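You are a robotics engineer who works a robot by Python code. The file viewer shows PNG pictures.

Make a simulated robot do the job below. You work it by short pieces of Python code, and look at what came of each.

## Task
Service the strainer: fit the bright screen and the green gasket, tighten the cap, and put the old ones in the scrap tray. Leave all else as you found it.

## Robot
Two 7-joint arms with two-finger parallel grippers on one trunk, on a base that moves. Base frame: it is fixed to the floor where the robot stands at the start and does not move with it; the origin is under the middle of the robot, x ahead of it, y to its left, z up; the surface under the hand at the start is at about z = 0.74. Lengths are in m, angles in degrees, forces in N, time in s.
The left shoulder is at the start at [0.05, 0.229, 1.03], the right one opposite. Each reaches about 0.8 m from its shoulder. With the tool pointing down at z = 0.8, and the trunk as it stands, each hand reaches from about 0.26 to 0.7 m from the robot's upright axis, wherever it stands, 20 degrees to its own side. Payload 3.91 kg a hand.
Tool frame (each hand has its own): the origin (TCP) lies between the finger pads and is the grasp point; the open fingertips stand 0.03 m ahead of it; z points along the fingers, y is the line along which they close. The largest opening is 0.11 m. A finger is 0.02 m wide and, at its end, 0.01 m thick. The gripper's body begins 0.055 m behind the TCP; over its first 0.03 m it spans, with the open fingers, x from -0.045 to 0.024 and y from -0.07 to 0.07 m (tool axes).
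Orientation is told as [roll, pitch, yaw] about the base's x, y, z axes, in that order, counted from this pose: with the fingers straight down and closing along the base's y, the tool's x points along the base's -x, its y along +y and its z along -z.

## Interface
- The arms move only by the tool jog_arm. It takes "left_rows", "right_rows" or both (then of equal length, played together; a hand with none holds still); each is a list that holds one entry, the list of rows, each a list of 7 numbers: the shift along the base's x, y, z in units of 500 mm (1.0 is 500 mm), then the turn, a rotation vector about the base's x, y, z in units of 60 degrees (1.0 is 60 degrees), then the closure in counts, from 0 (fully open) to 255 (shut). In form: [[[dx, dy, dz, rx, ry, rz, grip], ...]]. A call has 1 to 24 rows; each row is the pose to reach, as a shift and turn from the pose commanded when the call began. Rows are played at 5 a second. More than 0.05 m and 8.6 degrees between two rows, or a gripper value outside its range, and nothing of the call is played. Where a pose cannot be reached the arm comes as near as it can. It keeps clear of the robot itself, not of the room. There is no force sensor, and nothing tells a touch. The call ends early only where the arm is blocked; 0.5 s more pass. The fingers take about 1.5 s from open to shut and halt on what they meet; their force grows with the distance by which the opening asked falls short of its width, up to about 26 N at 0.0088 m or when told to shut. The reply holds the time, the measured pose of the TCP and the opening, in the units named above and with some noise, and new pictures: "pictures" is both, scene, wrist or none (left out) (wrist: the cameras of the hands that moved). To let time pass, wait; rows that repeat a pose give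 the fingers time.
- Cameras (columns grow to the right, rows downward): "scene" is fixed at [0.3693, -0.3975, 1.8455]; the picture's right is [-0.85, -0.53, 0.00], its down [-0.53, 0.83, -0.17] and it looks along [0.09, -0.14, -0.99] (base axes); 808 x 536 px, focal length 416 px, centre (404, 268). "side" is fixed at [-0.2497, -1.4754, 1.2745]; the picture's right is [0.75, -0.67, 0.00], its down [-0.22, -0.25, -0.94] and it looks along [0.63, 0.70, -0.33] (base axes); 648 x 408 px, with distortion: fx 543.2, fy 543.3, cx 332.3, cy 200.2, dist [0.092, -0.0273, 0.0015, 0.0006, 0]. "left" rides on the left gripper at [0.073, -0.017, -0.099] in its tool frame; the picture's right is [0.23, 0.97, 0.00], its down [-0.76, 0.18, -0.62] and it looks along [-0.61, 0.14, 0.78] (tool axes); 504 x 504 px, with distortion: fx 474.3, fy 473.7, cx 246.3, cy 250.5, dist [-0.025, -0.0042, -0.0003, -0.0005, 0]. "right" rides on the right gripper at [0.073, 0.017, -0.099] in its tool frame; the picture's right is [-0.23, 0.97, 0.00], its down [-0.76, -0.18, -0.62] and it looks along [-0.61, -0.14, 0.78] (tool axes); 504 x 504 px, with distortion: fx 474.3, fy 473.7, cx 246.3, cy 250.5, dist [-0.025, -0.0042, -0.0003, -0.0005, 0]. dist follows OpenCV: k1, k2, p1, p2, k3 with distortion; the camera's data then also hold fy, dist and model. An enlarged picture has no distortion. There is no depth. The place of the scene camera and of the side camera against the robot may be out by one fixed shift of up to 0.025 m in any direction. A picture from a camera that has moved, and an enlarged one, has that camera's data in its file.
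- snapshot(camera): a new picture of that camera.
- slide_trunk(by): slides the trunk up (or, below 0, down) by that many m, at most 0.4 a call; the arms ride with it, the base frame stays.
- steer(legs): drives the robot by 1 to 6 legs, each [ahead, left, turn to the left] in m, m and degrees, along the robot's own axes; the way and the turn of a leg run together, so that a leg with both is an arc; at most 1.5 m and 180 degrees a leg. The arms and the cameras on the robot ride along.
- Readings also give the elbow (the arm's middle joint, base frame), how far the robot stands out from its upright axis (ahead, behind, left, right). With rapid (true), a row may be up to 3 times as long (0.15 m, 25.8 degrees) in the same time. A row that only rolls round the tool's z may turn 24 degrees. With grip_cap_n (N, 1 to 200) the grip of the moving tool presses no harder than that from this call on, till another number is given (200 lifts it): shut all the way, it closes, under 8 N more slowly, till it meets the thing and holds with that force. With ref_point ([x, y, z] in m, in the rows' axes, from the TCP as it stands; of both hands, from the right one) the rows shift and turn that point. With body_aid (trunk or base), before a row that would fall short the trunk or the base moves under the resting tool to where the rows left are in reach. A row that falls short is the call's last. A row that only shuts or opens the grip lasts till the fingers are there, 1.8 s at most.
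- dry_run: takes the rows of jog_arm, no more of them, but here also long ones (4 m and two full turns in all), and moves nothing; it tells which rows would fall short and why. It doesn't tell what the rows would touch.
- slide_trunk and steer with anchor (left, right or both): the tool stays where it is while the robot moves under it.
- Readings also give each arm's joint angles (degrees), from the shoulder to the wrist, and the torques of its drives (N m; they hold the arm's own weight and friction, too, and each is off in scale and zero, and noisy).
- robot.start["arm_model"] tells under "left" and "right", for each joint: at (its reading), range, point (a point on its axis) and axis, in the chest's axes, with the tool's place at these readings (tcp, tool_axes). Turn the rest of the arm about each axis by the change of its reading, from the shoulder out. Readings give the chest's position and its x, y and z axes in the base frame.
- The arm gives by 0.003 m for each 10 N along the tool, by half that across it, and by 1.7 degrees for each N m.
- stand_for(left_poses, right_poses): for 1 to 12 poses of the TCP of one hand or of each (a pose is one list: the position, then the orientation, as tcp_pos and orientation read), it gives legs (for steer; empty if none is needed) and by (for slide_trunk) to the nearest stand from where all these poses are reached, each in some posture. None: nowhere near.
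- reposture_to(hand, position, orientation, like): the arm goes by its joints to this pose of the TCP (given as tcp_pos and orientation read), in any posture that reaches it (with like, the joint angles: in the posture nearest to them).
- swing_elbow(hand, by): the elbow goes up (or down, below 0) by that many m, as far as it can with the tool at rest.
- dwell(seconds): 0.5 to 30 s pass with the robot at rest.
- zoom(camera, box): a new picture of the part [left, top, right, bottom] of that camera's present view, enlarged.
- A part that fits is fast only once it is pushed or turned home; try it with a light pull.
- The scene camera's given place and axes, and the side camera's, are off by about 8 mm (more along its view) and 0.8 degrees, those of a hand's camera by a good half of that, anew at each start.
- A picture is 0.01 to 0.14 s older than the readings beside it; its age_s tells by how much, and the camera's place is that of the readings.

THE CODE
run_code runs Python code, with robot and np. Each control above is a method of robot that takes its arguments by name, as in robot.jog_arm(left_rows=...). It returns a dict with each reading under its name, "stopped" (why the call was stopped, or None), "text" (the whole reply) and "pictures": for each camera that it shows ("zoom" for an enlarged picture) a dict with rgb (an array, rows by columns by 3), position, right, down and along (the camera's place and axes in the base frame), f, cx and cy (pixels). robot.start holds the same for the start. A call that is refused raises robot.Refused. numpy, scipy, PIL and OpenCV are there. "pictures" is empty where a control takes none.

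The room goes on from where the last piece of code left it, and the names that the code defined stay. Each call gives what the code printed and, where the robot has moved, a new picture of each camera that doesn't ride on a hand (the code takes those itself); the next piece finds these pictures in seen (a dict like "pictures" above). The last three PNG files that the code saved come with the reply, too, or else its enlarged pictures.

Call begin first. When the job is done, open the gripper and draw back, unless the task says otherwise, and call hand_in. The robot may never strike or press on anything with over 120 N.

Request:
begin()

```text
The code runs in /workdir/runs/start0.
time: 0.0
left_tcp_pos: [0.4883, 0.044, 0.994]
left_orientation: [0.1, -0.1, 0.0]
left_width: 0.1098
left_joint angles: [104.6, 16.2, -82.9, 77.9, -78.3, 103.7, -116.1]
left_joint torques: [12.09, 0.66, 4.43, -1.04, 0.17, -0.1, -0.09]
left_elbow: [0.3411, 0.2982, 1.1083]
right_tcp_pos: [0.3516, -0.2664, 0.9929]
right_orientation: [0.0, 0.0, 0.0]
right_width: 0.1101
right_joint angles: [93.8, 62.5, -62.8, 120.0, -71.9, 115.2, -118.0]
right_joint torques: [9.86, -0.1, 4.17, -1.74, -0.02, -0.17, 0.0]
right_elbow: [0.2085, -0.4967, 1.0503]
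trunk travel left (down, up): [-0.25, 0.253]
robot x, y, heading: [-0.0036, -0.0012, 0.1]
stands out: [0.534, 0.295, 0.361, 0.565]
chest position: [-0.0002, 0.0001, 1.0289]
chest axes: [[1.0, 0.0, 0.0], [0.0, 1.0, 0.0], [0.0, 0.0, 1.0]]
at 0 s; pictures: scene, side
```

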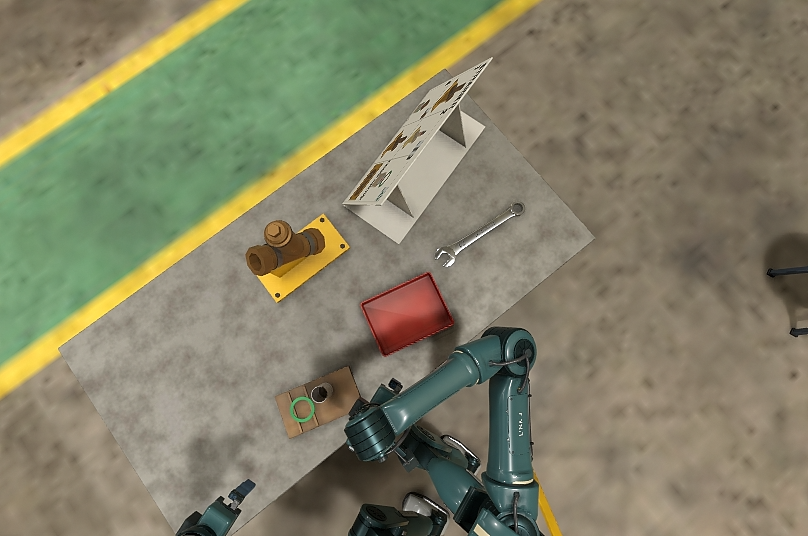

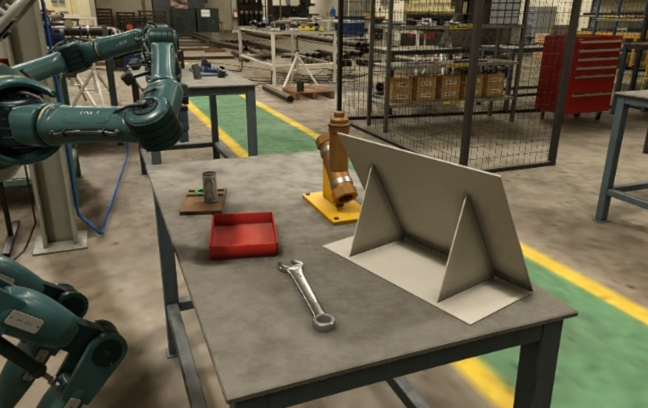

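```python
from PIL import Image
import json
print(robot.start.keys())
print({k:v for k,v in robot.start.items() if k not in('pictures','text')})
def save(p,name):
    Image.fromarray(p['rgb']).save(name)
def zm(cam,box,name):
    r=robot.zoom(camera=cam,box=box)
    p=r['pictures']['zoom']; save(p,name); return p
z1=zm('scene',[230,190,370,320],'a.png')
z2=zm('scene',[330,40,510,250],'b.png')
z3=zm('side',[270,90,410,240],'c.png')
print({k:v for k,v in z1.items() if k!='rgb'}, z1['rgb'].shape)
```

```text
dict_keys(['stopped', 'text', 'time', 'left_tcp_pos', 'left_orientation', 'left_width', 'left_joint angles', 'left_joint torques', 'left_elbow', 'right_tcp_pos', 'right_orientation', 'right_width', 'right_joint angles', 'right_joint torques', 'right_elbow', 'trunk travel left (down, up)', 'robot x, y, heading', 'stands out', 'chest position', 'chest axes', 'pictures', 'arm_model'])
{'stopped': None, 'time': 0.0, 'left_tcp_pos': [0.4883, 0.044, 0.994], 'left_orientation': [0.1, -0.1, 0.0], 'left_width': 0.1098, 'left_joint angles': [104.6, 16.2, -82.9, 77.9, -78.3, 103.7, -116.1], 'left_joint torques': [12.09, 0.66, 4.43, -1.04, 0.17, -0.1, -0.09], 'left_elbow': [0.3411, 0.2982, 1.1083], 'right_tcp_pos': [0.3516, -0.2664, 0.9929], 'right_orientation': [0.0, 0.0, 0.0], 'right_width': 0.1101, 'right_joint angles': [93.8, 62.5, -62.8, 120.0, -71.9, 115.2, -118.0], 'right_joint torques': [9.86, -0.1, 4.17, -1.74, -0.02, -0.17, 0.0], 'right_elbow': [0.2085, -0.4967, 1.0503], 'trunk travel left (down, up)': [-0.25, 0.253], 'robot x, y, heading': [-0.0036, -0.0012, 0.1], 'stands out': [0.534, 0.295, 0.361, 0.565], 'chest position': [-0.0002, 0.0001, 1.0289], 'chest axes': [[1.0, 0.0, 0.0], [0.0, 1.0, 0.0], [0.0, 0.0, 1.0]], 'arm_model': {'left': {'at': [104.64, 16.24, -82.85,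 77.86, -78.29, 103.72, -116.06], 'range': [[-66.0, 170.0], [-23.0, 147.0], [-147.0, 147.0], [2.0, 144.0], [-164.0, 164.0], [-115.0, 115.0], [-172.0, 172.0]], 'point': [[0.05, 0.1646, 0.0], [0.05, 0.229, 0.0], [0.1364, 0.255, 0.0226], [0.3427, 0.2966, 0.0791], [0.4009, 0.2223, 0.1058], [0.488, 0.0443, 0.1542], [0.488, 0.0443, 0.0992]], 'axis': [[0.0, -1.0, 0.0], [-0.2528, 0.0, 0.9675], [-0.9289, -0.2796, -0.2427], [0.2845, -0.1195, -0.9512], [-0.427, 0.8726, -0.2373], [0.8982, 0.4395, 0.0], [0.0, 0.0001, 1.0]], 'slides': [False, False, False, False, False, False, False], 'tcp': [0.488, 0.0443, -0.0358], 'tool_axes': [[-1.0, -0.0002, 0.0], [-0.0002, 1.0, -0.0001], [0.0, -0.0001, -1.0]]}, 'right': {'at': [93.8, 62.5, -62.77, 120.04, -71.92, 115.16, -117.97], 'range': [[-66.0, 170.0], [-23.0, 147.0], [-147.0, 147.0], [2.0, 144.0], [-164.0, 164.0], [-115.0, 115.0], [-172.0, 172.0]], 'point': [[0.05, -0.1646, 0.0], [0.05, -0.229, 0.0], [0.0928, -0.3115, 0.0028], [0.2079, -0.4958, 0.0197], [0.2642, -0.4303, 0.0661], [0.3508, -0.2672, 0.1528], [0.3508, -0.2672, 0.0978]], 'axis': [[0.0, -1.0, 0.0], [0.0662, 0.0, -0.9978], [0.4607, -0.887, 0.0306], [-0.4638, -0.2112, 0.8604], [0.4244, 0.7995, 0.4251], [-0.8832, 0.469, -0.0002], [0.0001, -0.0002, -1.0]], 'slides': [False, False, False, False, False, False, False], 'tcp': [0.3508, -0.2672, -0.0372], 'tool_axes': [[-1.0, -0.0001, -0.0001], [-0.0001, 1.0, -0.0002], [0.0001, -0.0002, -1.0]]}}}
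{'position': array([ 0.3693, -0.3975,  1.8455]), 'right': array([-0.8452, -0.5345,  0.    ]), 'down': array([-0.527 ,  0.8333, -0.1667]), 'along': array([ 0.0891, -0.1409, -0.986 ]), 'f': 1716.6, 'cx': 832.8, 'cy': 321.6, 'age_s': 0.049} (536, 808, 3)
at 0 s; pictures: a.png, b.png, c.png
```

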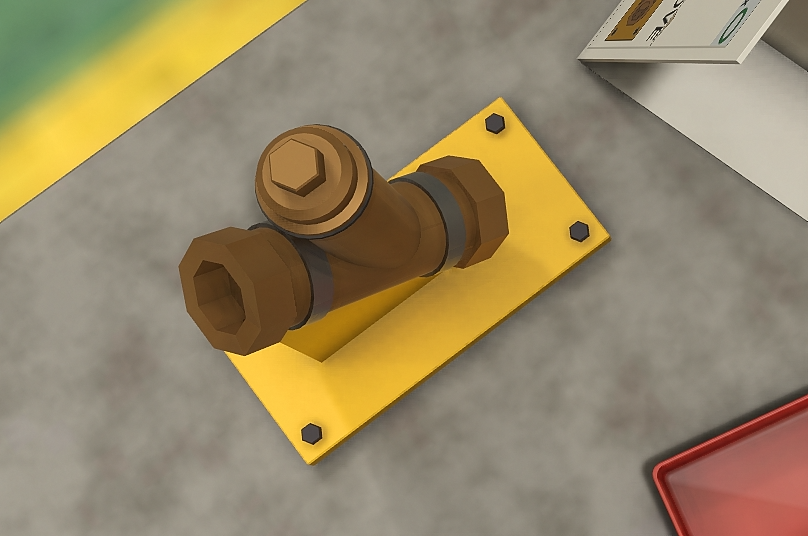

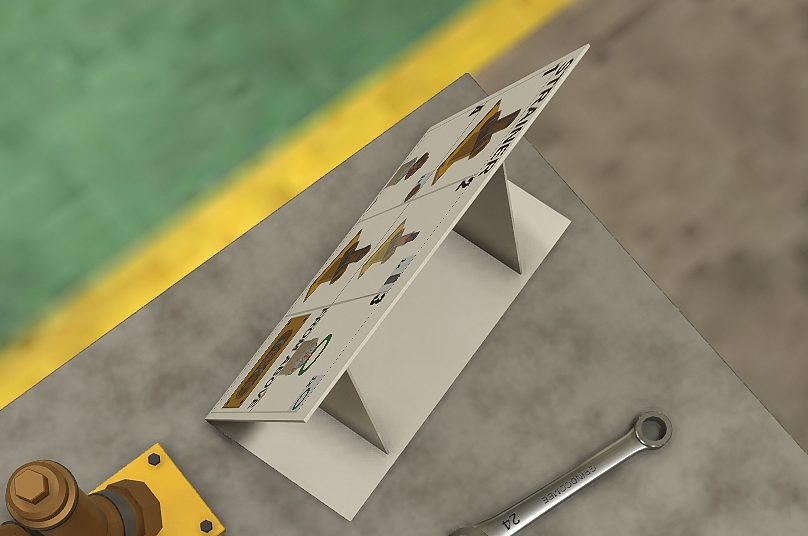

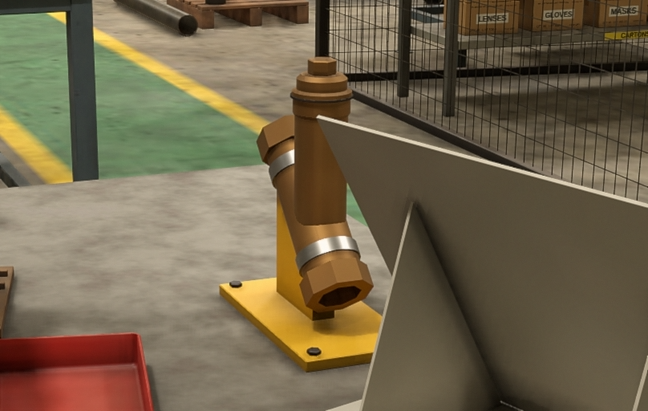

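```python
import cv2
def ray(p,u,v):
    d=np.array(p['along'])+np.array(p['right'])*(u-p['cx'])/p['f']+np.array(p['down'])*(v-p['cy'])/p.get('fy',p['f'])
    return np.array(p['position']),d/np.linalg.norm(d)
def onz(p,u,v,z):
    o,d=ray(p,u,v); return o+d*(z-o[2])/d[2]
def proj(p,X):
    d=np.array(X)-np.array(p['position'])
    w=d@p['along']
    return np.array([p['cx']+p['f']*(d@p['right'])/w, p['cy']+p.get('fy',p['f'])*(d@p['down'])/w])
def tri(*rs):
    A=np.zeros((3,3));b=np.zeros(3)
    for o,d in rs:
        M=np.eye(3)-np.outer(d,d);A+=M;b+=M@o
    X=np.linalg.solve(A,b)
    return X,[round(float(np.linalg.norm(np.cross(X-o,d))),4) for o,d in rs]
np.set_printoptions(precision=4,suppress=True)
za=zm('scene',[400,50,500,140],'a.png')
zb=zm('scene',[335,120,435,210],'b.png')
zc=zm('scene',[265,355,370,445],'c.png')
for z in (za,zb,zc,z2): print({k:v for k,v in z.items() if k!='rgb'})
print({k:v for k,v in robot.start['pictures']['side'].items() if k!='rgb'})
```

```text
{'position': array([ 0.3693, -0.3975,  1.8455]), 'right': array([-0.8452, -0.5345,  0.    ]), 'down': array([-0.527 ,  0.8333, -0.1667]), 'along': array([ 0.0891, -0.1409, -0.986 ]), 'f': 2479.5, 'cx': 130.0, 'cy': 1298.3, 'age_s': 0.049}
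{'position': array([ 0.3693, -0.3975,  1.8455]), 'right': array([-0.8452, -0.5345,  0.    ]), 'down': array([-0.527 ,  0.8333, -0.1667]), 'along': array([ 0.0891, -0.1409, -0.986 ]), 'f': 2479.5, 'cx': 517.2, 'cy': 881.4, 'age_s': 0.049}
{'position': array([ 0.3693, -0.3975,  1.8455]), 'right': array([-0.8452, -0.5345,  0.    ]), 'down': array([-0.527 ,  0.8333, -0.1667]), 'along': array([ 0.0891, -0.1409, -0.986 ]), 'f': 2479.5, 'cx': 919.2, 'cy': -518.1, 'age_s': 0.049}
{'position': array([ 0.3693, -0.3975,  1.8455]), 'right': array([-0.8452, -0.5345,  0.    ]), 'down': array([-0.527 ,  0.8333, -0.1667]), 'along': array([ 0.0891, -0.1409, -0.986 ]), 'f': 1062.6, 'cx': 363.2, 'cy': 581.9, 'age_s': 0.049}
{'position': array([-0.2497, -1.4754,  1.2745]), 'right': array([ 0.7454, -0.6667,  0.    ]), 'down': array([-0.22 , -0.246, -0.944]), 'along': array([ 0.6293,  0.7036, -0.3301]), 'f': 543.2, 'cx': 332.3, 'cy': 200.2, 'fy': 543.3, 'dist': array([ 0.092 , -0.0273,  0.0015,  0.0006,  0.    ]), 'model': 'radial', 'age_s': 0.085}
at 0 s; pictures: a.png, b.png, c.png
```

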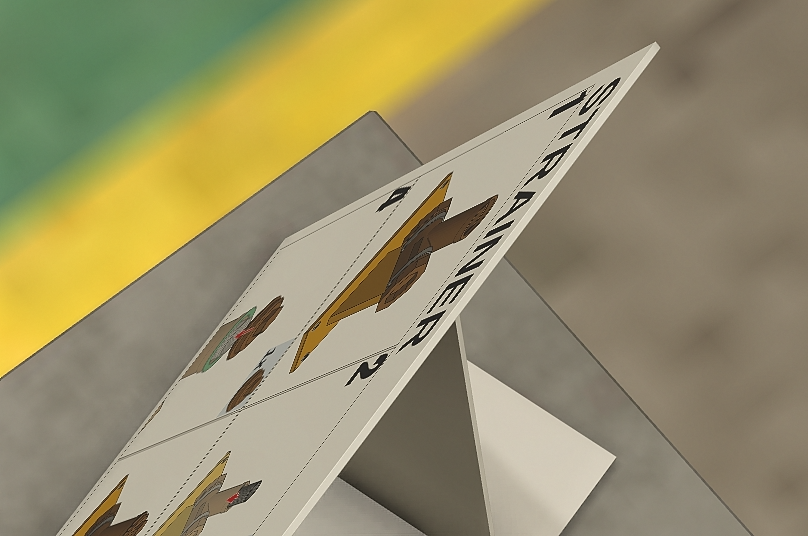

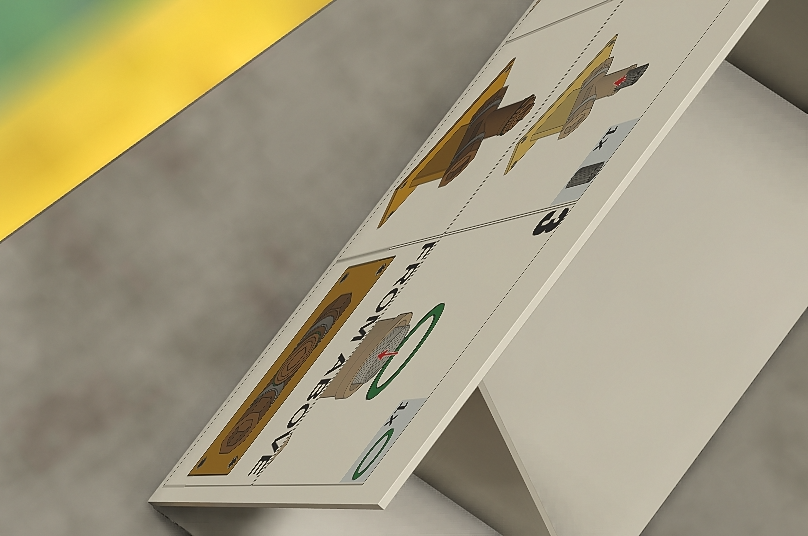

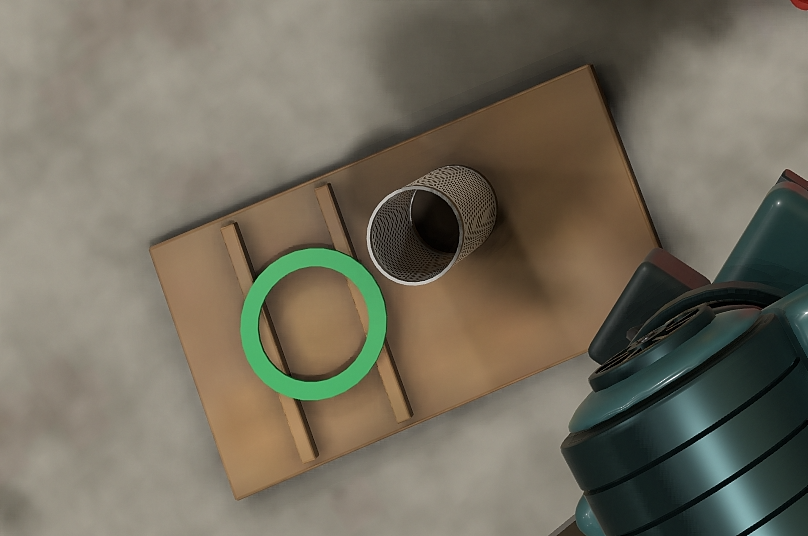

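```python
def z2n(p,uv): return np.array([[(u-p['cx'])/p['f'],(v-p['cy'])/p['f']] for u,v in uv])
c=np.vstack([z2n(za,[(655,42)]),z2n(zb,[(380,503)]),z2n(zb,[(150,501)]),z2n(za,[(283,240)])])
W,H=1500,1000
Hm=cv2.getPerspectiveTransform(np.float32([[0,0],[W,0],[W,H],[0,H]]),np.float32(c))
out=np.zeros((H,W,3),np.uint8)
for p in (z2,za,zb):
    K=np.array([[p['f'],0,p['cx']],[0,p['f'],p['cy']],[0,0,1]])
    w=cv2.warpPerspective(p['rgb'],K@Hm,(W,H),flags=cv2.WARP_INVERSE_MAP|cv2.INTER_CUBIC)
    m=cv2.warpPerspective(np.ones(p['rgb'].shape[:2],np.uint8),K@Hm,(W,H),flags=cv2.WARP_INVERSE_MAP|cv2.INTER_NEAREST)
    m=cv2.erode(m,np.ones((9,9),np.uint8))
    out[m>0]=w[m>0]
Image.fromarray(out).save('a.png')
zw=zm('scene',[420,190,540,280],'b.png')
zs=zm('side',[170,155,250,225],'c.png')
```

```text
at 0 s; pictures: a.png, b.png, c.png
```

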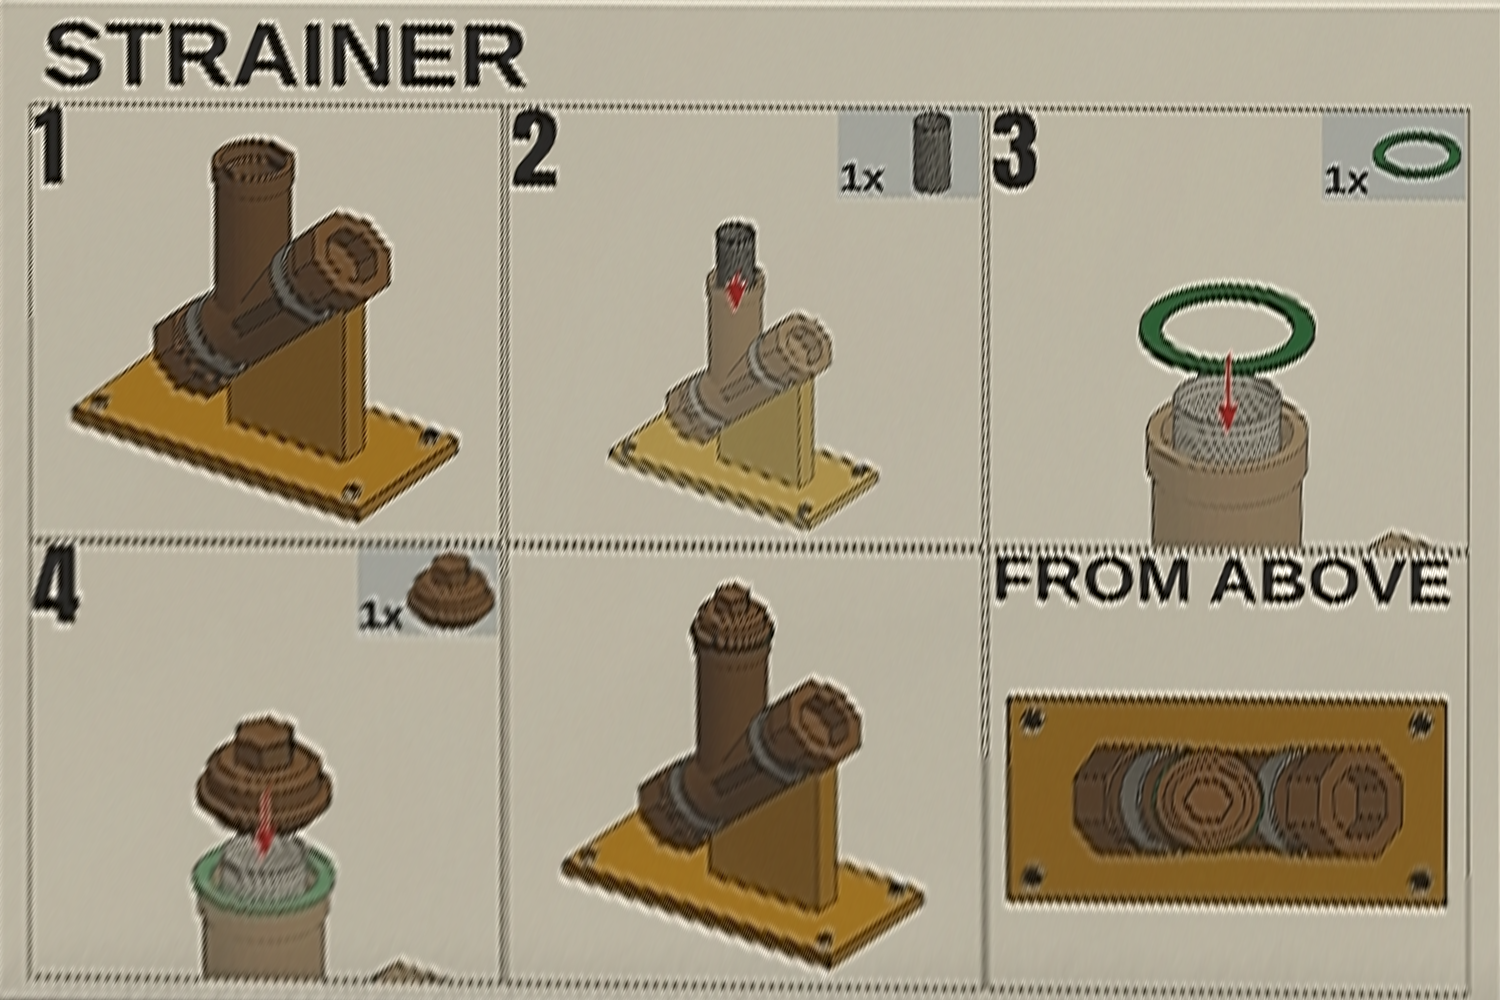

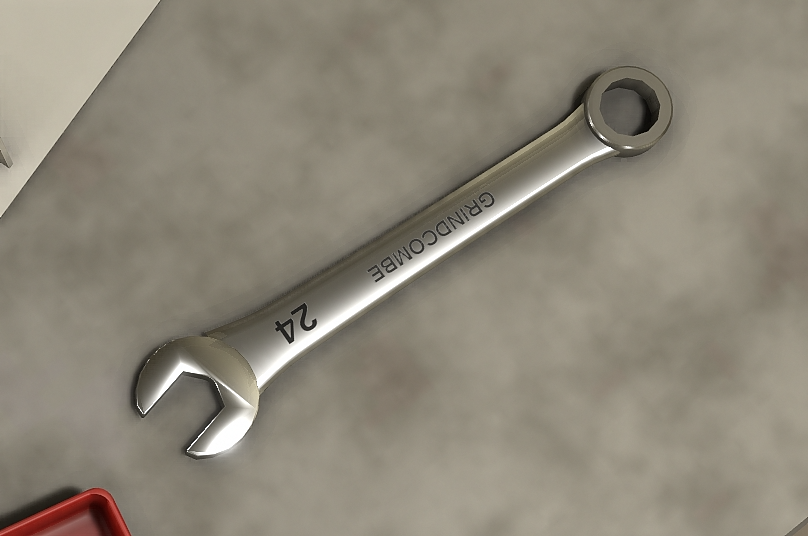

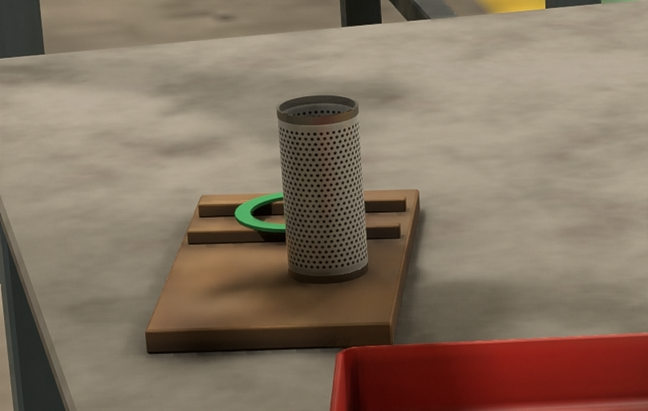

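```python
print('hex top',tri(ray(z1,294,164),ray(z3,322,61)))
print('screen top',tri(ray(zc,413,235),ray(zs,318,104)))
print('screen bot',tri(ray(zc,453,213),ray(zs,328,272)))
print('board c1',tri(ray(zc,590,66),ray(zs,391,324)))
print('board c2',tri(ray(zc,150,248),ray(zs,419,190)))
print('board c3',tri(ray(zc,236,499),ray(zs,201,195)))
print('bolt',tri(ray(z1,311,433),ray(z3,236,284)),tri(ray(z1,579,231),ray(z3,314,351)))
S=robot.start['pictures']['scene']
for n,uv in dict(t1=(594,238),t2=(446,69),t3=(59,348),tr1=(361,303),tr2=(430,272),tr3=(454,322),tr4=(384,356),pl1=(399,243),pl2=(484,127),pl3=(343,205)).items():
    print(n,onz(S,*uv,0.74))
print('ring',onz(zw,629,108,0.75),'open',onz(zw,187,405,0.75))
print('gasket',onz(zc,313,324,0.76),onz(zc,241,324,0.76),onz(zc,386,324,0.76),onz(zc,259,324,0.76),onz(zc,369,324,0.76))
zd=zm('side',[305,100,375,170],'a.png')
ze=zm('scene',[245,205,315,270],'b.png')
zf=zm('side',[265,250,350,340],'c.png')
```

```text
hex top (array([ 0.7072, -0.4374,  1.0239]), [0.0034, 0.0034])
screen top (array([ 0.4615, -0.1825,  0.852 ]), [0.0059, 0.0059])
screen bot (array([ 0.4606, -0.1811,  0.7684]), [0.0058, 0.0058])
board c1 (array([ 0.4458, -0.2621,  0.768 ]), [0.0053, 0.0053])
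board c2 (array([ 0.5595, -0.1016,  0.7692]), [0.006, 0.006])
board c3 (array([ 0.4709, -0.0389,  0.7701]), [0.0071, 0.0071])
bolt (array([ 0.7011, -0.3131,  0.7707]), [0.0051, 0.0051]) (array([ 0.6319, -0.5114,  0.7696]), [0.0043, 0.0043])
t1 [ 0.0757 -0.9025  0.74  ]
t2 [ 0.6813 -1.121   0.74  ]
t3 [1.1167 0.1044 0.74  ]
tr1 [ 0.5153 -0.4148  0.74  ]
tr2 [ 0.4043 -0.5836  0.74  ]
tr3 [ 0.2807 -0.5039  0.74  ]
tr4 [ 0.3891 -0.3315  0.74  ]
pl1 [ 0.5176 -0.6065  0.74  ]
pl2 [ 0.4944 -1.0229  0.74  ]
pl3 [ 0.7061 -0.6146  0.74  ]
ring [ 0.294  -0.8607  0.75  ] open [ 0.3932 -0.6337  0.75  ]
gasket [ 0.4909 -0.1135  0.76  ] [ 0.5164 -0.0973  0.76  ] [ 0.465  -0.1299  0.76  ] [ 0.51   -0.1014  0.76  ] [ 0.471  -0.1261  0.76  ]
at 0 s; pictures: a.png, b.png, c.png
```

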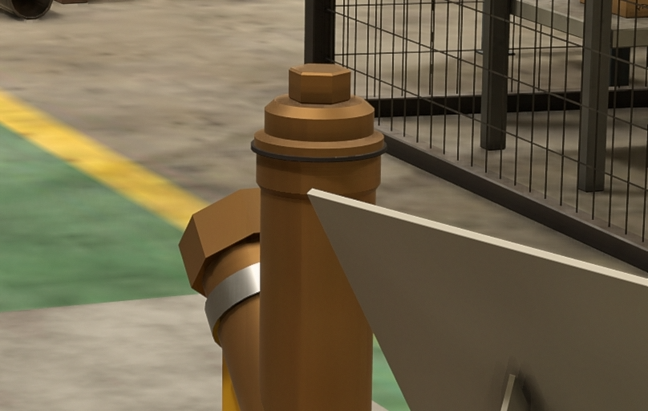

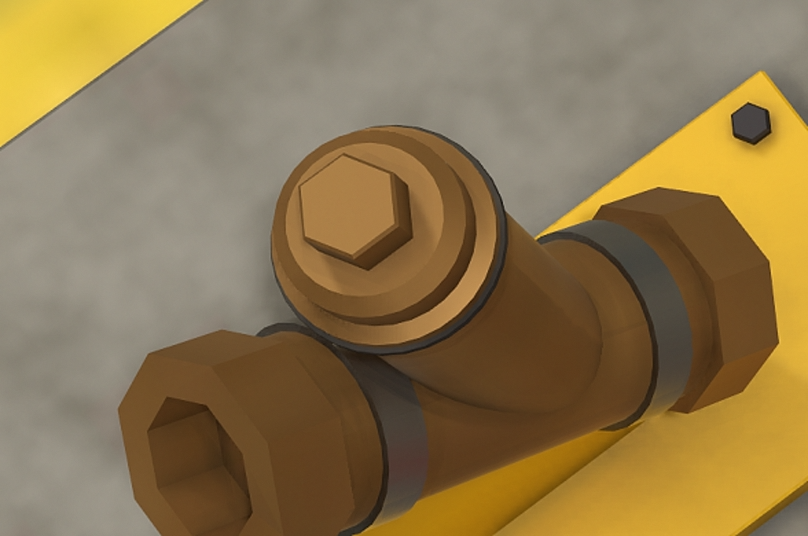

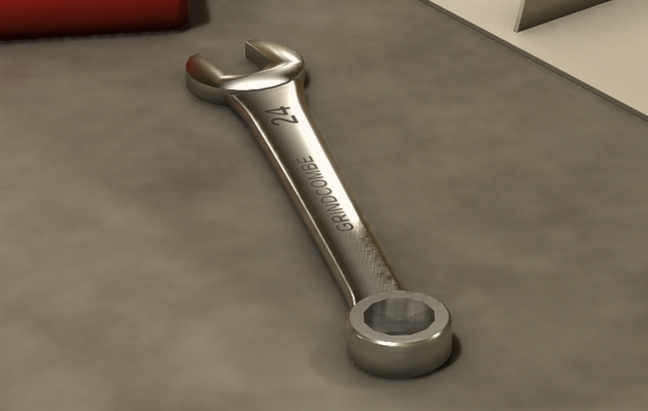

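```python
r=robot.snapshot(camera='left'); save(r['pictures']['left'],'a.png')
r=robot.snapshot(camera='right'); save(r['pictures']['right'],'b.png')
print(r['text'])
zg=zm('side',[0,150,260,408],'c.png')
for poses in ([[0.707,-0.437,1.0,0,0,0],[0.707,-0.437,1.12,0,0,0]],):
    print(robot.stand_for(right_poses=poses)['text'])
    print(robot.stand_for(left_poses=poses)['text'])
```

```text
taken
legs: [[0.075, 0.0, 0.0], [0.0, 0.0, 30.0]]
by: 0.2
legs: [[1.125, -0.825, 0.0], [0.0, 0.0, 15.0]]
by: 0.1
at 0 s; pictures: scene, side, a.png, b.png, c.png
```

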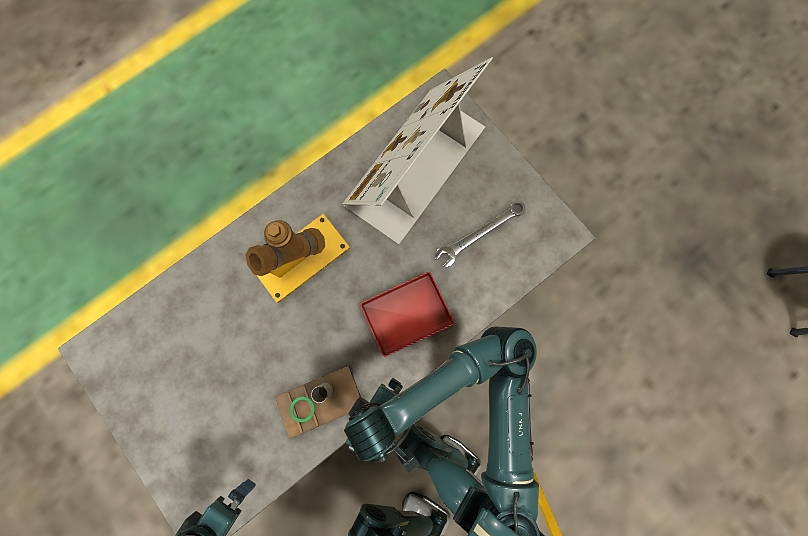

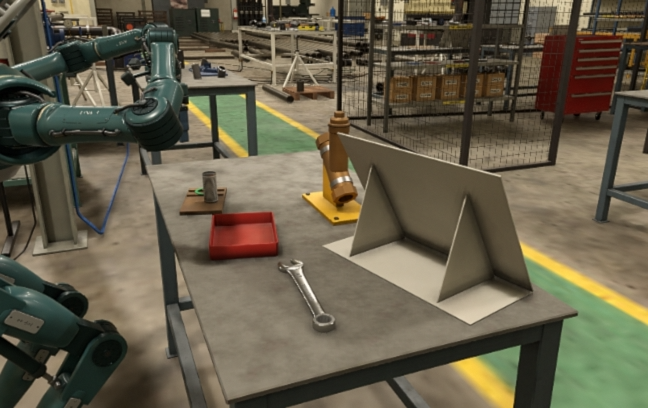

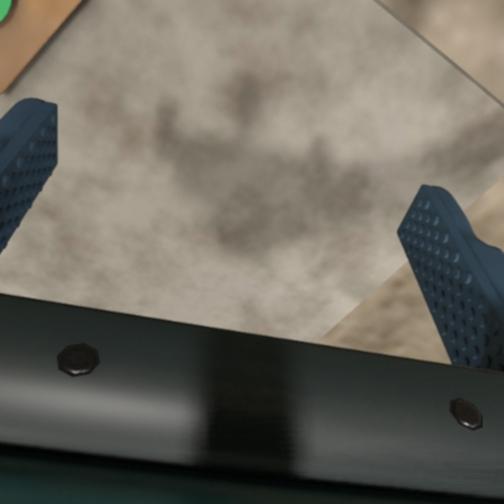

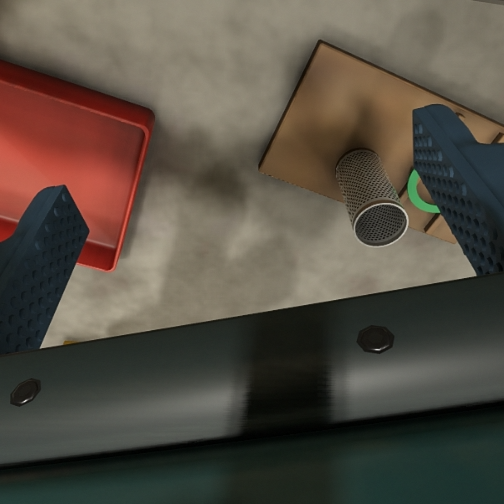

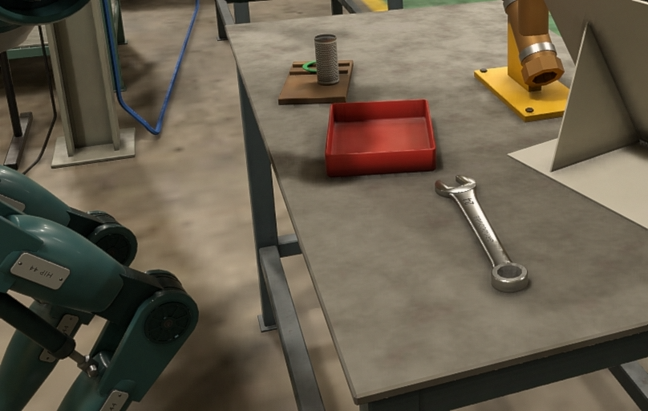

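```python
from scipy.spatial.transform import Rotation as Rot, Slerp
R0=np.diag([-1.,1,-1])
def Rof(o): return Rot.from_euler('xyz',o,degrees=True).as_matrix()@R0
def Oof(R): return Rot.from_matrix(R@R0.T).as_euler('xyz',degrees=True)
cmd={}; grip={'left':0,'right':0}; last={}
def sync(r,hands=('left','right')):
    for h in hands: cmd[h]=[np.array(r[h+'_tcp_pos'],float),Rof(r[h+'_orientation'])]
    last.update(r)
def show(r,h='right'):
    print('t',r['time'],h,r[h+'_tcp_pos'],r[h+'_orientation'],'w',r[h+'_width'],'q',r[h+'_joint angles'],'tau',r[h+'_joint torques'],'stopped',r['stopped'])
r=robot.slide_trunk(by=0.23); sync(r); print(r['text'])
```

```text
time: 3.5
left_tcp_pos: [0.4884, 0.0436, 1.2237]
left_orientation: [0.1, -0.1, 0.0]
left_width: 0.1098
left_joint angles: [104.4, 16.2, -82.6, 77.8, -78.5, 103.9, -116.0]
left_joint torques: [12.95, 0.46, 4.54, -1.47, 0.19, -0.04, -0.05]
left_elbow: [0.3445, 0.2933, 1.3371]
right_tcp_pos: [0.3505, -0.2669, 1.2224]
right_orientation: [0.0, 0.0, 0.0]
right_width: 0.1101
right_joint angles: [93.5, 62.4, -62.4, 120.0, -72.0, 115.3, -117.9]
right_joint torques: [10.45, -0.14, 4.37, -1.99, 0.08, -0.04, 0.01]
right_elbow: [0.2083, -0.4976, 1.2781]
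trunk travel left (down, up): [-0.48, 0.023]
robot x, y, heading: [-0.0036, -0.0012, 0.1]
stands out: [0.534, 0.295, 0.361, 0.565]
chest position: [-0.0005, 0.0008, 1.2594]
chest axes: [[1.0, 0.0, -0.0001], [0.0, 1.0, 0.0], [0.0001, 0.0, 1.0]]
at 3 s; pictures: scene, side
```

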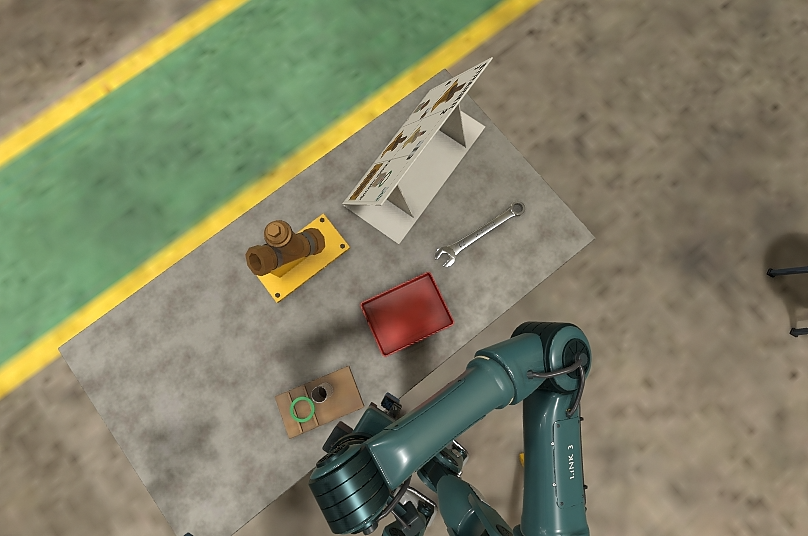

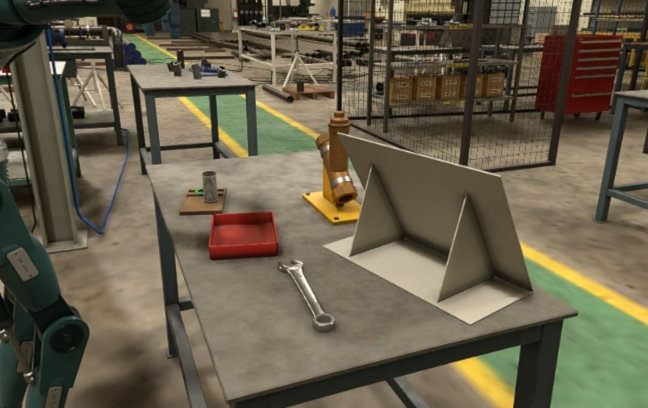

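```python
def ray_d(p,u,v):
    if 'dist' in p and p['dist'] is not None:
        K=np.array([[p['f'],0,p['cx']],[0,p.get('fy',p['f']),p['cy']],[0,0,1]])
        x,y=cv2.undistortPoints(np.array([[[u,v]]],float),K,np.array(p['dist'],float))[0,0]
    else:
        x,y=(u-p['cx'])/p['f'],(v-p['cy'])/p.get('fy',p['f'])
    d=np.array(p['along'])+np.array(p['right'])*x+np.array(p['down'])*y
    return np.array(p['position'],float),d/np.linalg.norm(d)
ray=ray_d
Sd=robot.start['pictures']['side']
for uv in [(88,337),(126,352),(67,337)]:
    o,d=ray(Sd,*uv)
    for y in (-0.12,-0.17,-0.22): print(uv,o+d*(y-o[1])/d[1])
U=np.array([0.942,-0.335,0]);V=np.array([0.335,0.942,0])
for uv in [(172,305),(200,400),(170,355)]:
    o,d=ray(Sd,*uv)
    for uu in (0.39,0.42): print('rail',uv,o+d*(uu-o@U)/(d@U))
z=zm('scene',[330,380,560,536],'a.png')
```

```text
(88, 337) [ 0.1077 -0.12    0.4607]
(88, 337) [ 0.0945 -0.17    0.4907]
(88, 337) [ 0.0814 -0.22    0.5207]
(126, 352) [ 0.1962 -0.12    0.3727]
(126, 352) [ 0.1797 -0.17    0.406 ]
(126, 352) [ 0.1633 -0.22    0.4393]
(67, 337) [ 0.0602 -0.12    0.4824]
(67, 337) [ 0.0488 -0.17    0.5116]
(67, 337) [ 0.0374 -0.22    0.5408]
rail (172, 305) [0.5178 0.292  0.2157]
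rail (172, 305) [ 0.6937  0.6968 -0.0269]
rail (200, 400) [ 0.2889 -0.3519  0.3009]
rail (200, 400) [ 0.4122 -0.0945  0.0778]
rail (170, 355) [ 0.6705  0.7213 -0.2981]
rail (170, 355) [ 0.8813  1.2245 -0.6584]
at 3 s; pictures: a.png
```

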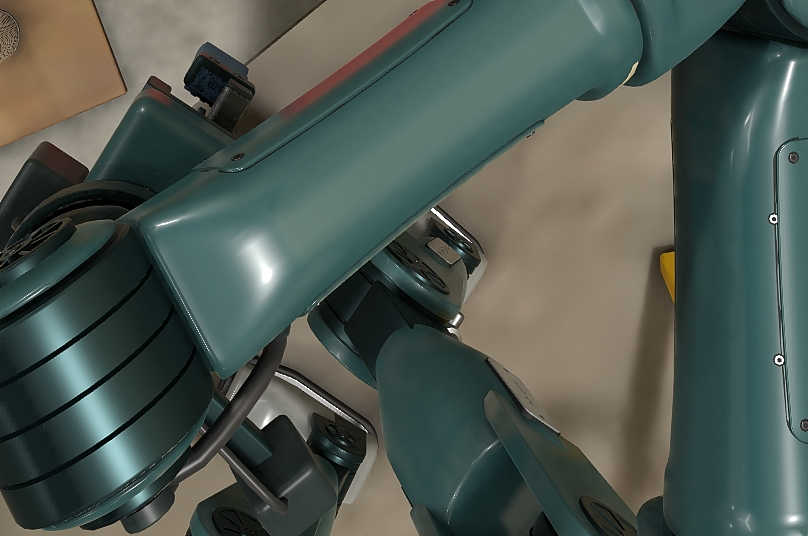

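```python
r=robot.steer(legs=[[0.0,-0.11,0],[0.14,0,0],[0,0,-6]]); sync(r); print(r['text'])
```

```text
time: 8.8
left_tcp_pos: [0.5607, -0.0668, 1.2234]
left_orientation: [0.1, -0.1, 0.0]
left_width: 0.1098
left_joint angles: [104.5, 16.2, -82.6, 77.8, -78.5, 103.9, -116.0]
left_joint torques: [12.22, 0.81, 4.42, -1.08, 0.11, -0.15, -0.02]
left_elbow: [0.4158, 0.1853, 1.3381]
right_tcp_pos: [0.4233, -0.378, 1.2241]
right_orientation: [0.0, 0.0, 0.0]
right_width: 0.1101
right_joint angles: [93.6, 62.4, -62.4, 120.0, -71.9, 115.4, -117.9]
right_joint torques: [10.03, 0.17, 3.89, -1.53, -0.03, -0.15, -0.03]
right_elbow: [0.2814, -0.6106, 1.2776]
trunk travel left (down, up): [-0.48, 0.023]
robot x, y, heading: [0.0718, -0.11, 0.1]
stands out: [0.533, 0.295, 0.361, 0.564]
chest position: [0.0719, -0.1127, 1.2602]
chest axes: [[1.0, 0.0, 0.0], [0.0, 1.0, 0.0], [0.0, 0.0, 1.0]]
stopped in leg 2: the robot was blocked (the scanner: something stands in the base's way); the commanded pose is now the measured one
at 9 s; pictures: scene, side
```

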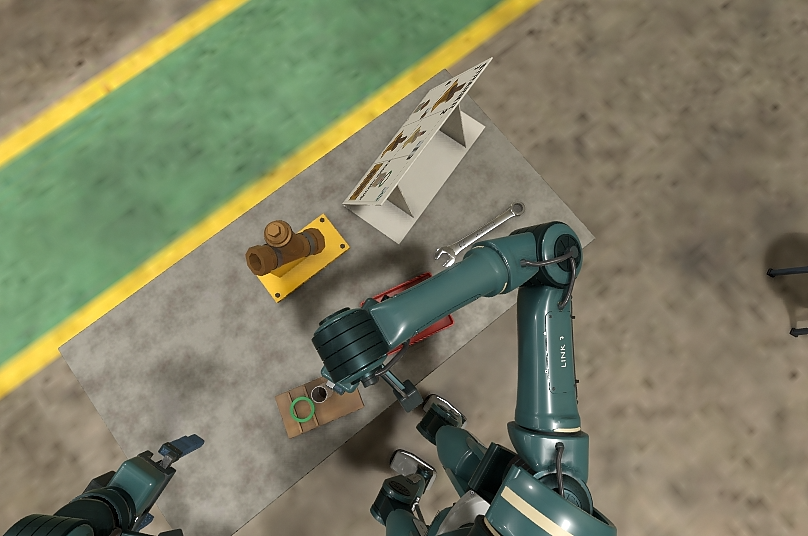

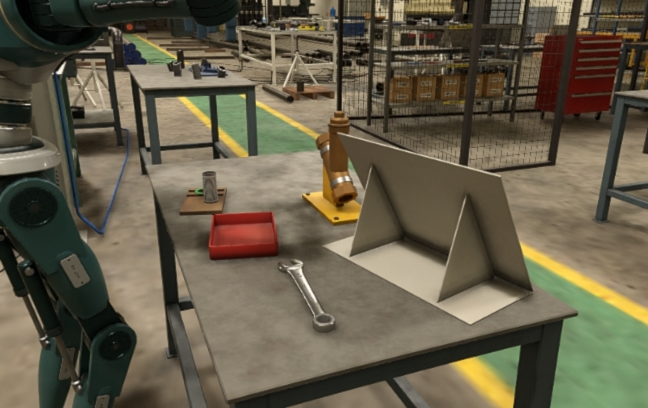

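```python
AM=robot.start['arm_model']
def fk(h,q,cp=None,cR=None,allp=False):
    m=AM[h]; R=np.eye(3); t=np.zeros(3); pts=[];axs=[]
    for i in range(7):
        a=np.array(m['axis'][i]);a=a/np.linalg.norm(a);p=np.array(m['point'][i])
        pts.append(R@p+t);axs.append(R@a)
        Ri=Rot.from_rotvec(a*np.radians(q[i]-m['at'][i])).as_matrix()
        t=R@(p-Ri@p)+t; R=R@Ri
    P=R@np.array(m['tcp'])+t; Rt=R@np.array(m['tool_axes']).T
    if cp is None: cp=np.array(last['chest position']); cR=np.array(last['chest axes']).T
    if allp: return cR@P+cp,cR@Rt,[cR@x+cp for x in pts],[cR@x for x in axs]
    return cR@P+cp,cR@Rt
print(fk('right',last['right_joint angles'])[0],last['right_tcp_pos'])
print(np.linalg.norm(np.array(AM['right']['point'][3])-AM['right']['point'][1]),np.linalg.norm(np.array(AM['right']['point'][3])-AM['right']['point'][5]))
P=[[0.707,-0.437,0.98,0,0,-30],[0.707,-0.437,0.98,0,0,-200],[0.707,-0.437,1.12,0,0,-90],[0.34,-0.75,0.78,0,0,-110],[0.46,-0.18,0.84,0,0,-20],[0.49,-0.115,0.79,0,0,-20],[0.4,-0.46,0.8,0,0,-20]]
print(robot.stand_for(right_poses=P)['text'])
print(robot.stand_for(right_poses=P[:3])['text'])
```

```text
[ 0.4226 -0.38    1.2236] [0.4233, -0.378, 1.2241]
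0.3106489014949192 0.3006559162897015
legs: None
by: None
legs: [[0.0, 0.075, 0.0], [0.0, 0.0, 30.0]]
by: 0.0
at 9 s; pictures: scene, side
```

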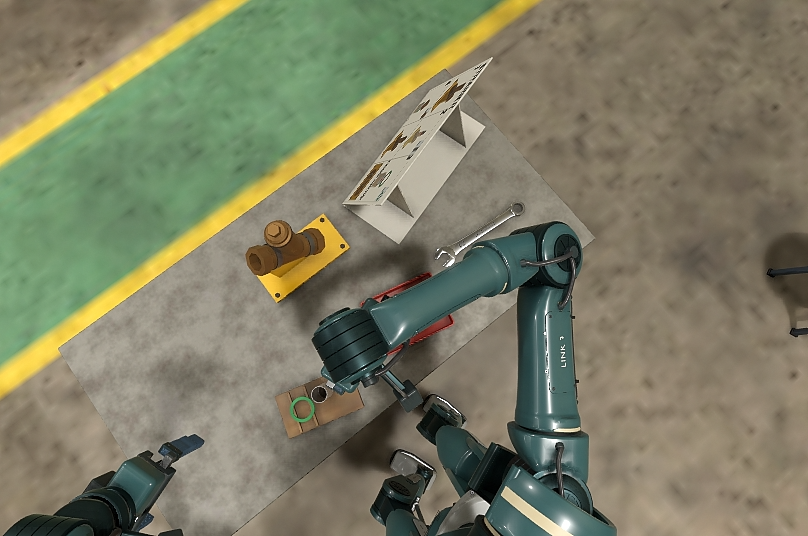

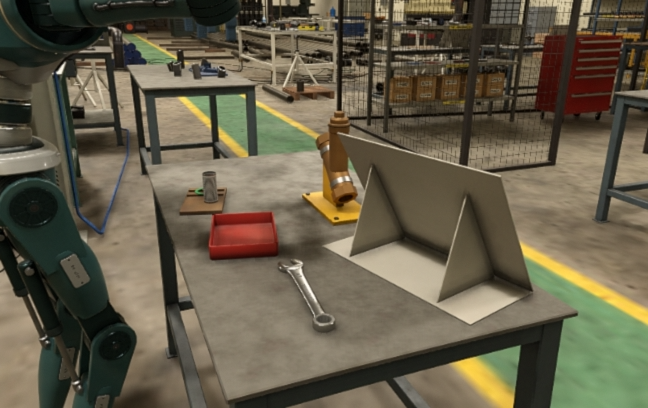

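```python
r=robot.steer(legs=[[0,0,25]]); sync(r); print(r['text'])
```

```text
time: 10.6
left_tcp_pos: [0.4946, 0.134, 1.2234]
left_orientation: [-0.1, 0.0, 25.1]
left_width: 0.1098
left_joint angles: [104.5, 16.2, -82.6, 77.8, -78.5, 103.9, -116.0]
left_joint torques: [12.92, 0.45, 4.05, -1.14, 0.05, 0.06, -0.05]
left_elbow: [0.2553, 0.3015, 1.3393]
right_tcp_pos: [0.5026, -0.205, 1.2232]
right_orientation: [0.0, 0.0, 25.1]
right_width: 0.1101
right_joint angles: [93.6, 62.4, -62.4, 120.0, -71.9, 115.4, -117.9]
right_joint torques: [9.55, 0.25, 4.14, -1.05, -0.01, -0.22, -0.02]
right_elbow: [0.4696, -0.4717, 1.2754]
trunk travel left (down, up): [-0.48, 0.023]
robot x, y, heading: [0.0698, -0.111, 24.8]
stands out: [0.533, 0.295, 0.36, 0.565]
chest position: [0.0721, -0.1131, 1.2602]
chest axes: [[0.9056, 0.424, 0.0001], [-0.424, 0.9056, 0.0004], [0.0001, -0.0004, 1.0]]
at 11 s; pictures: scene, side
```

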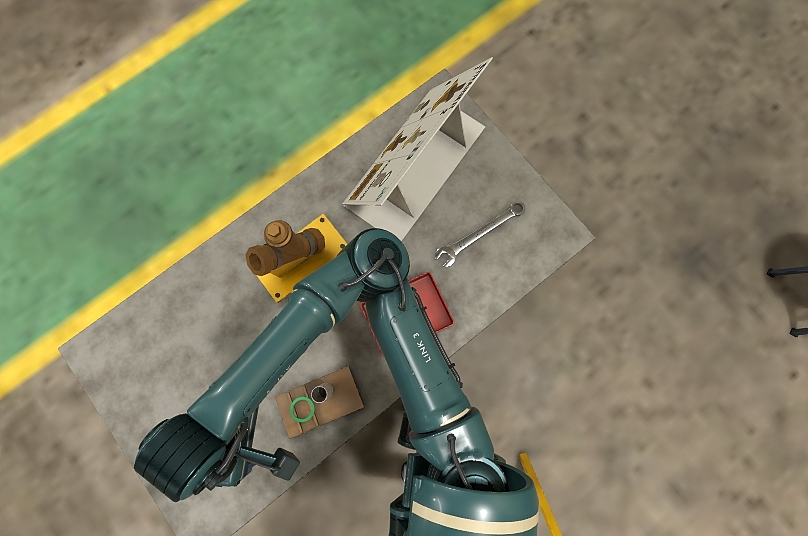

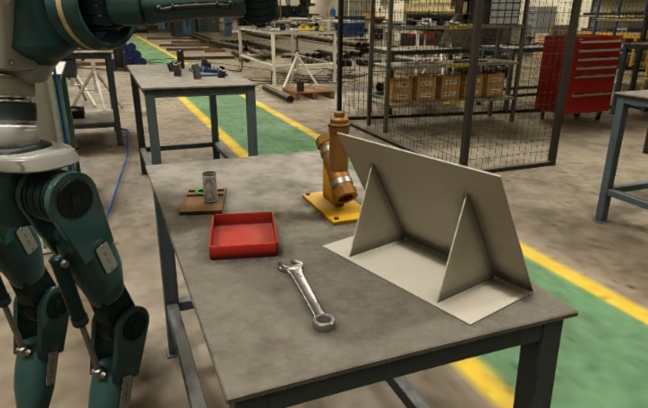

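```python
def rows_for(h,poses,g):
    p0,Rc=cmd[h]; rows=[]
    for i,(p,R) in enumerate(poses):
        rv=Rot.from_matrix(R@Rc.T).as_rotvec(degrees=True)
        gg=g[i] if hasattr(g,'__len__') else g
        rows.append([*map(float,(p-p0)/0.5),*map(float,rv/60),float(gg)])
    return rows
def play(h,poses,g=None,quiet=False,chunk=20,**kw):
    if g is None: g=grip[h]
    r=None
    for k in range(0,len(poses),chunk):
        ps=poses[k:k+chunk]; gs=g[k:k+chunk] if hasattr(g,'__len__') else g
        r=robot.jog_arm(**{h+'_rows':[rows_for(h,ps,gs)]},**kw)
        grip[h]=gs[-1] if hasattr(gs,'__len__') else gs
        last.update(r)
        if r['stopped'] or 'short' in r['text'] or 'commanded pose' in r['text']:
            print('!!',r['text']); sync(r,(h,)); return r
        cmd[h]=[ps[-1][0].copy(),ps[-1][1].copy()]
    if not quiet: show(r,h)
    return r
def path(p0,Ra,p1,Rb,step=0.03,ang=8.0,nmin=1):
    rv=Rot.from_matrix(Rb@Ra.T).as_rotvec()
    n=int(max(nmin,np.ceil(np.linalg.norm(p1-p0)/step),np.ceil(np.degrees(np.linalg.norm(rv))/ang)))
    return [(p0+(p1-p0)*k/n,Rot.from_rotvec(rv*k/n).as_matrix()@Ra) for k in range(1,n+1)]
def go(pos=None,o=None,h='right',g=None,step=0.03,ang=8.0,d=None,dry=False,**kw):
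    p0,Ra=cmd[h]
    p1=p0.copy() if pos is None else np.array(pos,float)
    if d is not None: p1=p1+np.array(d,float)
    if o is None: Rb=Ra
    elif np.isscalar(o): Rb=Rof([0,0,o])
    elif np.array(o).shape==(3,3): Rb=np.array(o)
    else: Rb=Rof(o)
    ps=path(p0,Ra,p1,Rb,step,ang)
    if dry:
        print(robot.dry_run(**{h+'_rows':[rows_for(h,ps[:24] if len(ps)<=24 else path(p0,Ra,p1,Rb,9,900,24),grip[h])]})['text']); return
    return play(h,ps,g,**kw)
def snap(cam='right',name=None):
    p=robot.snapshot(camera=cam)['pictures'][cam]
    if name: save(p,name)
    return p
def zmp(cam,X,half,name=None):
    p=snap(cam); u,v=proj(p,X); H_,W_=p['rgb'].shape[:2]
    hw=half*W_/H_
    u=min(max(u,hw),W_-hw); v=min(max(v,half),H_-half)
    q=robot.zoom(camera=cam,box=[float(u-hw),float(v-half),float(u+hw),float(v+half)])['pictures']['zoom']
    if name: save(q,name)
    return q
C=np.array([0.707,-0.437,1.02])
r=go([0.68,-0.43,1.13],-20)
print(r['text'])
w1=snap('right','a.png'); print({k:v for k,v in w1.items() if k!='rgb'})
```

```text
t 13.3 right [0.6816, -0.4296, 1.1291] [0.1, 0.3, -19.9] w 0.1101 q [88.1, 80.2, -76.6, 81.2, -91.8, 101.5, -134.0] tau [8.52, 1.54, 5.27, 0.36, -0.11, -0.18, 0.01] stopped None
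time: 13.3
left_tcp_pos: [0.4957, 0.135, 1.2241]
left_orientation: [-0.1, 0.0, 25.1]
left_width: 0.1098
left_joint angles: [104.5, 16.1, -82.6, 77.8, -78.5, 103.9, -116.0]
left_joint torques: [12.21, 0.22, 4.02, -1.76, 0.09, -0.06, -0.08]
left_elbow: [0.2553, 0.3015, 1.3393]
right_tcp_pos: [0.6816, -0.4296, 1.1291]
right_orientation: [0.1, 0.3, -19.9]
right_width: 0.1101
right_joint angles: [88.1, 80.2, -76.6, 81.2, -91.8, 101.5, -134.0]
right_joint torques: [8.52, 1.54, 5.27, 0.36, -0.11, -0.18, 0.01]
right_elbow: [0.4075, -0.5402, 1.2614]
right joints allow a turn about the tool's z of: [300.0, -30.0]
trunk travel left (down, up): [-0.48, 0.023]
robot x, y, heading: [0.0698, -0.111, 24.8]
stands out: [0.533, 0.295, 0.361, 0.604]
chest position: [0.0719, -0.1127, 1.2599]
chest axes: [[0.9054, 0.4245, 0.0], [-0.4245, 0.9054, 0.0], [0.0, 0.0, 1.0]]
{'position': array([ 0.6173, -0.3879,  1.2286]), 'right': array([0.5477, 0.8367, 0.0021]), 'down': array([ 0.6562, -0.4311,  0.6193]), 'along': array([ 0.519 , -0.3379, -0.7852]), 'f': 474.3, 'cx': 246.3, 'cy': 250.5, 'fy': 473.7, 'dist': array([-0.025 , -0.0042, -0.0003, -0.0005,  0.    ]), 'model': 'radial', 'age_s': 0.042}
at 13 s; pictures: scene, side, a.png
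```

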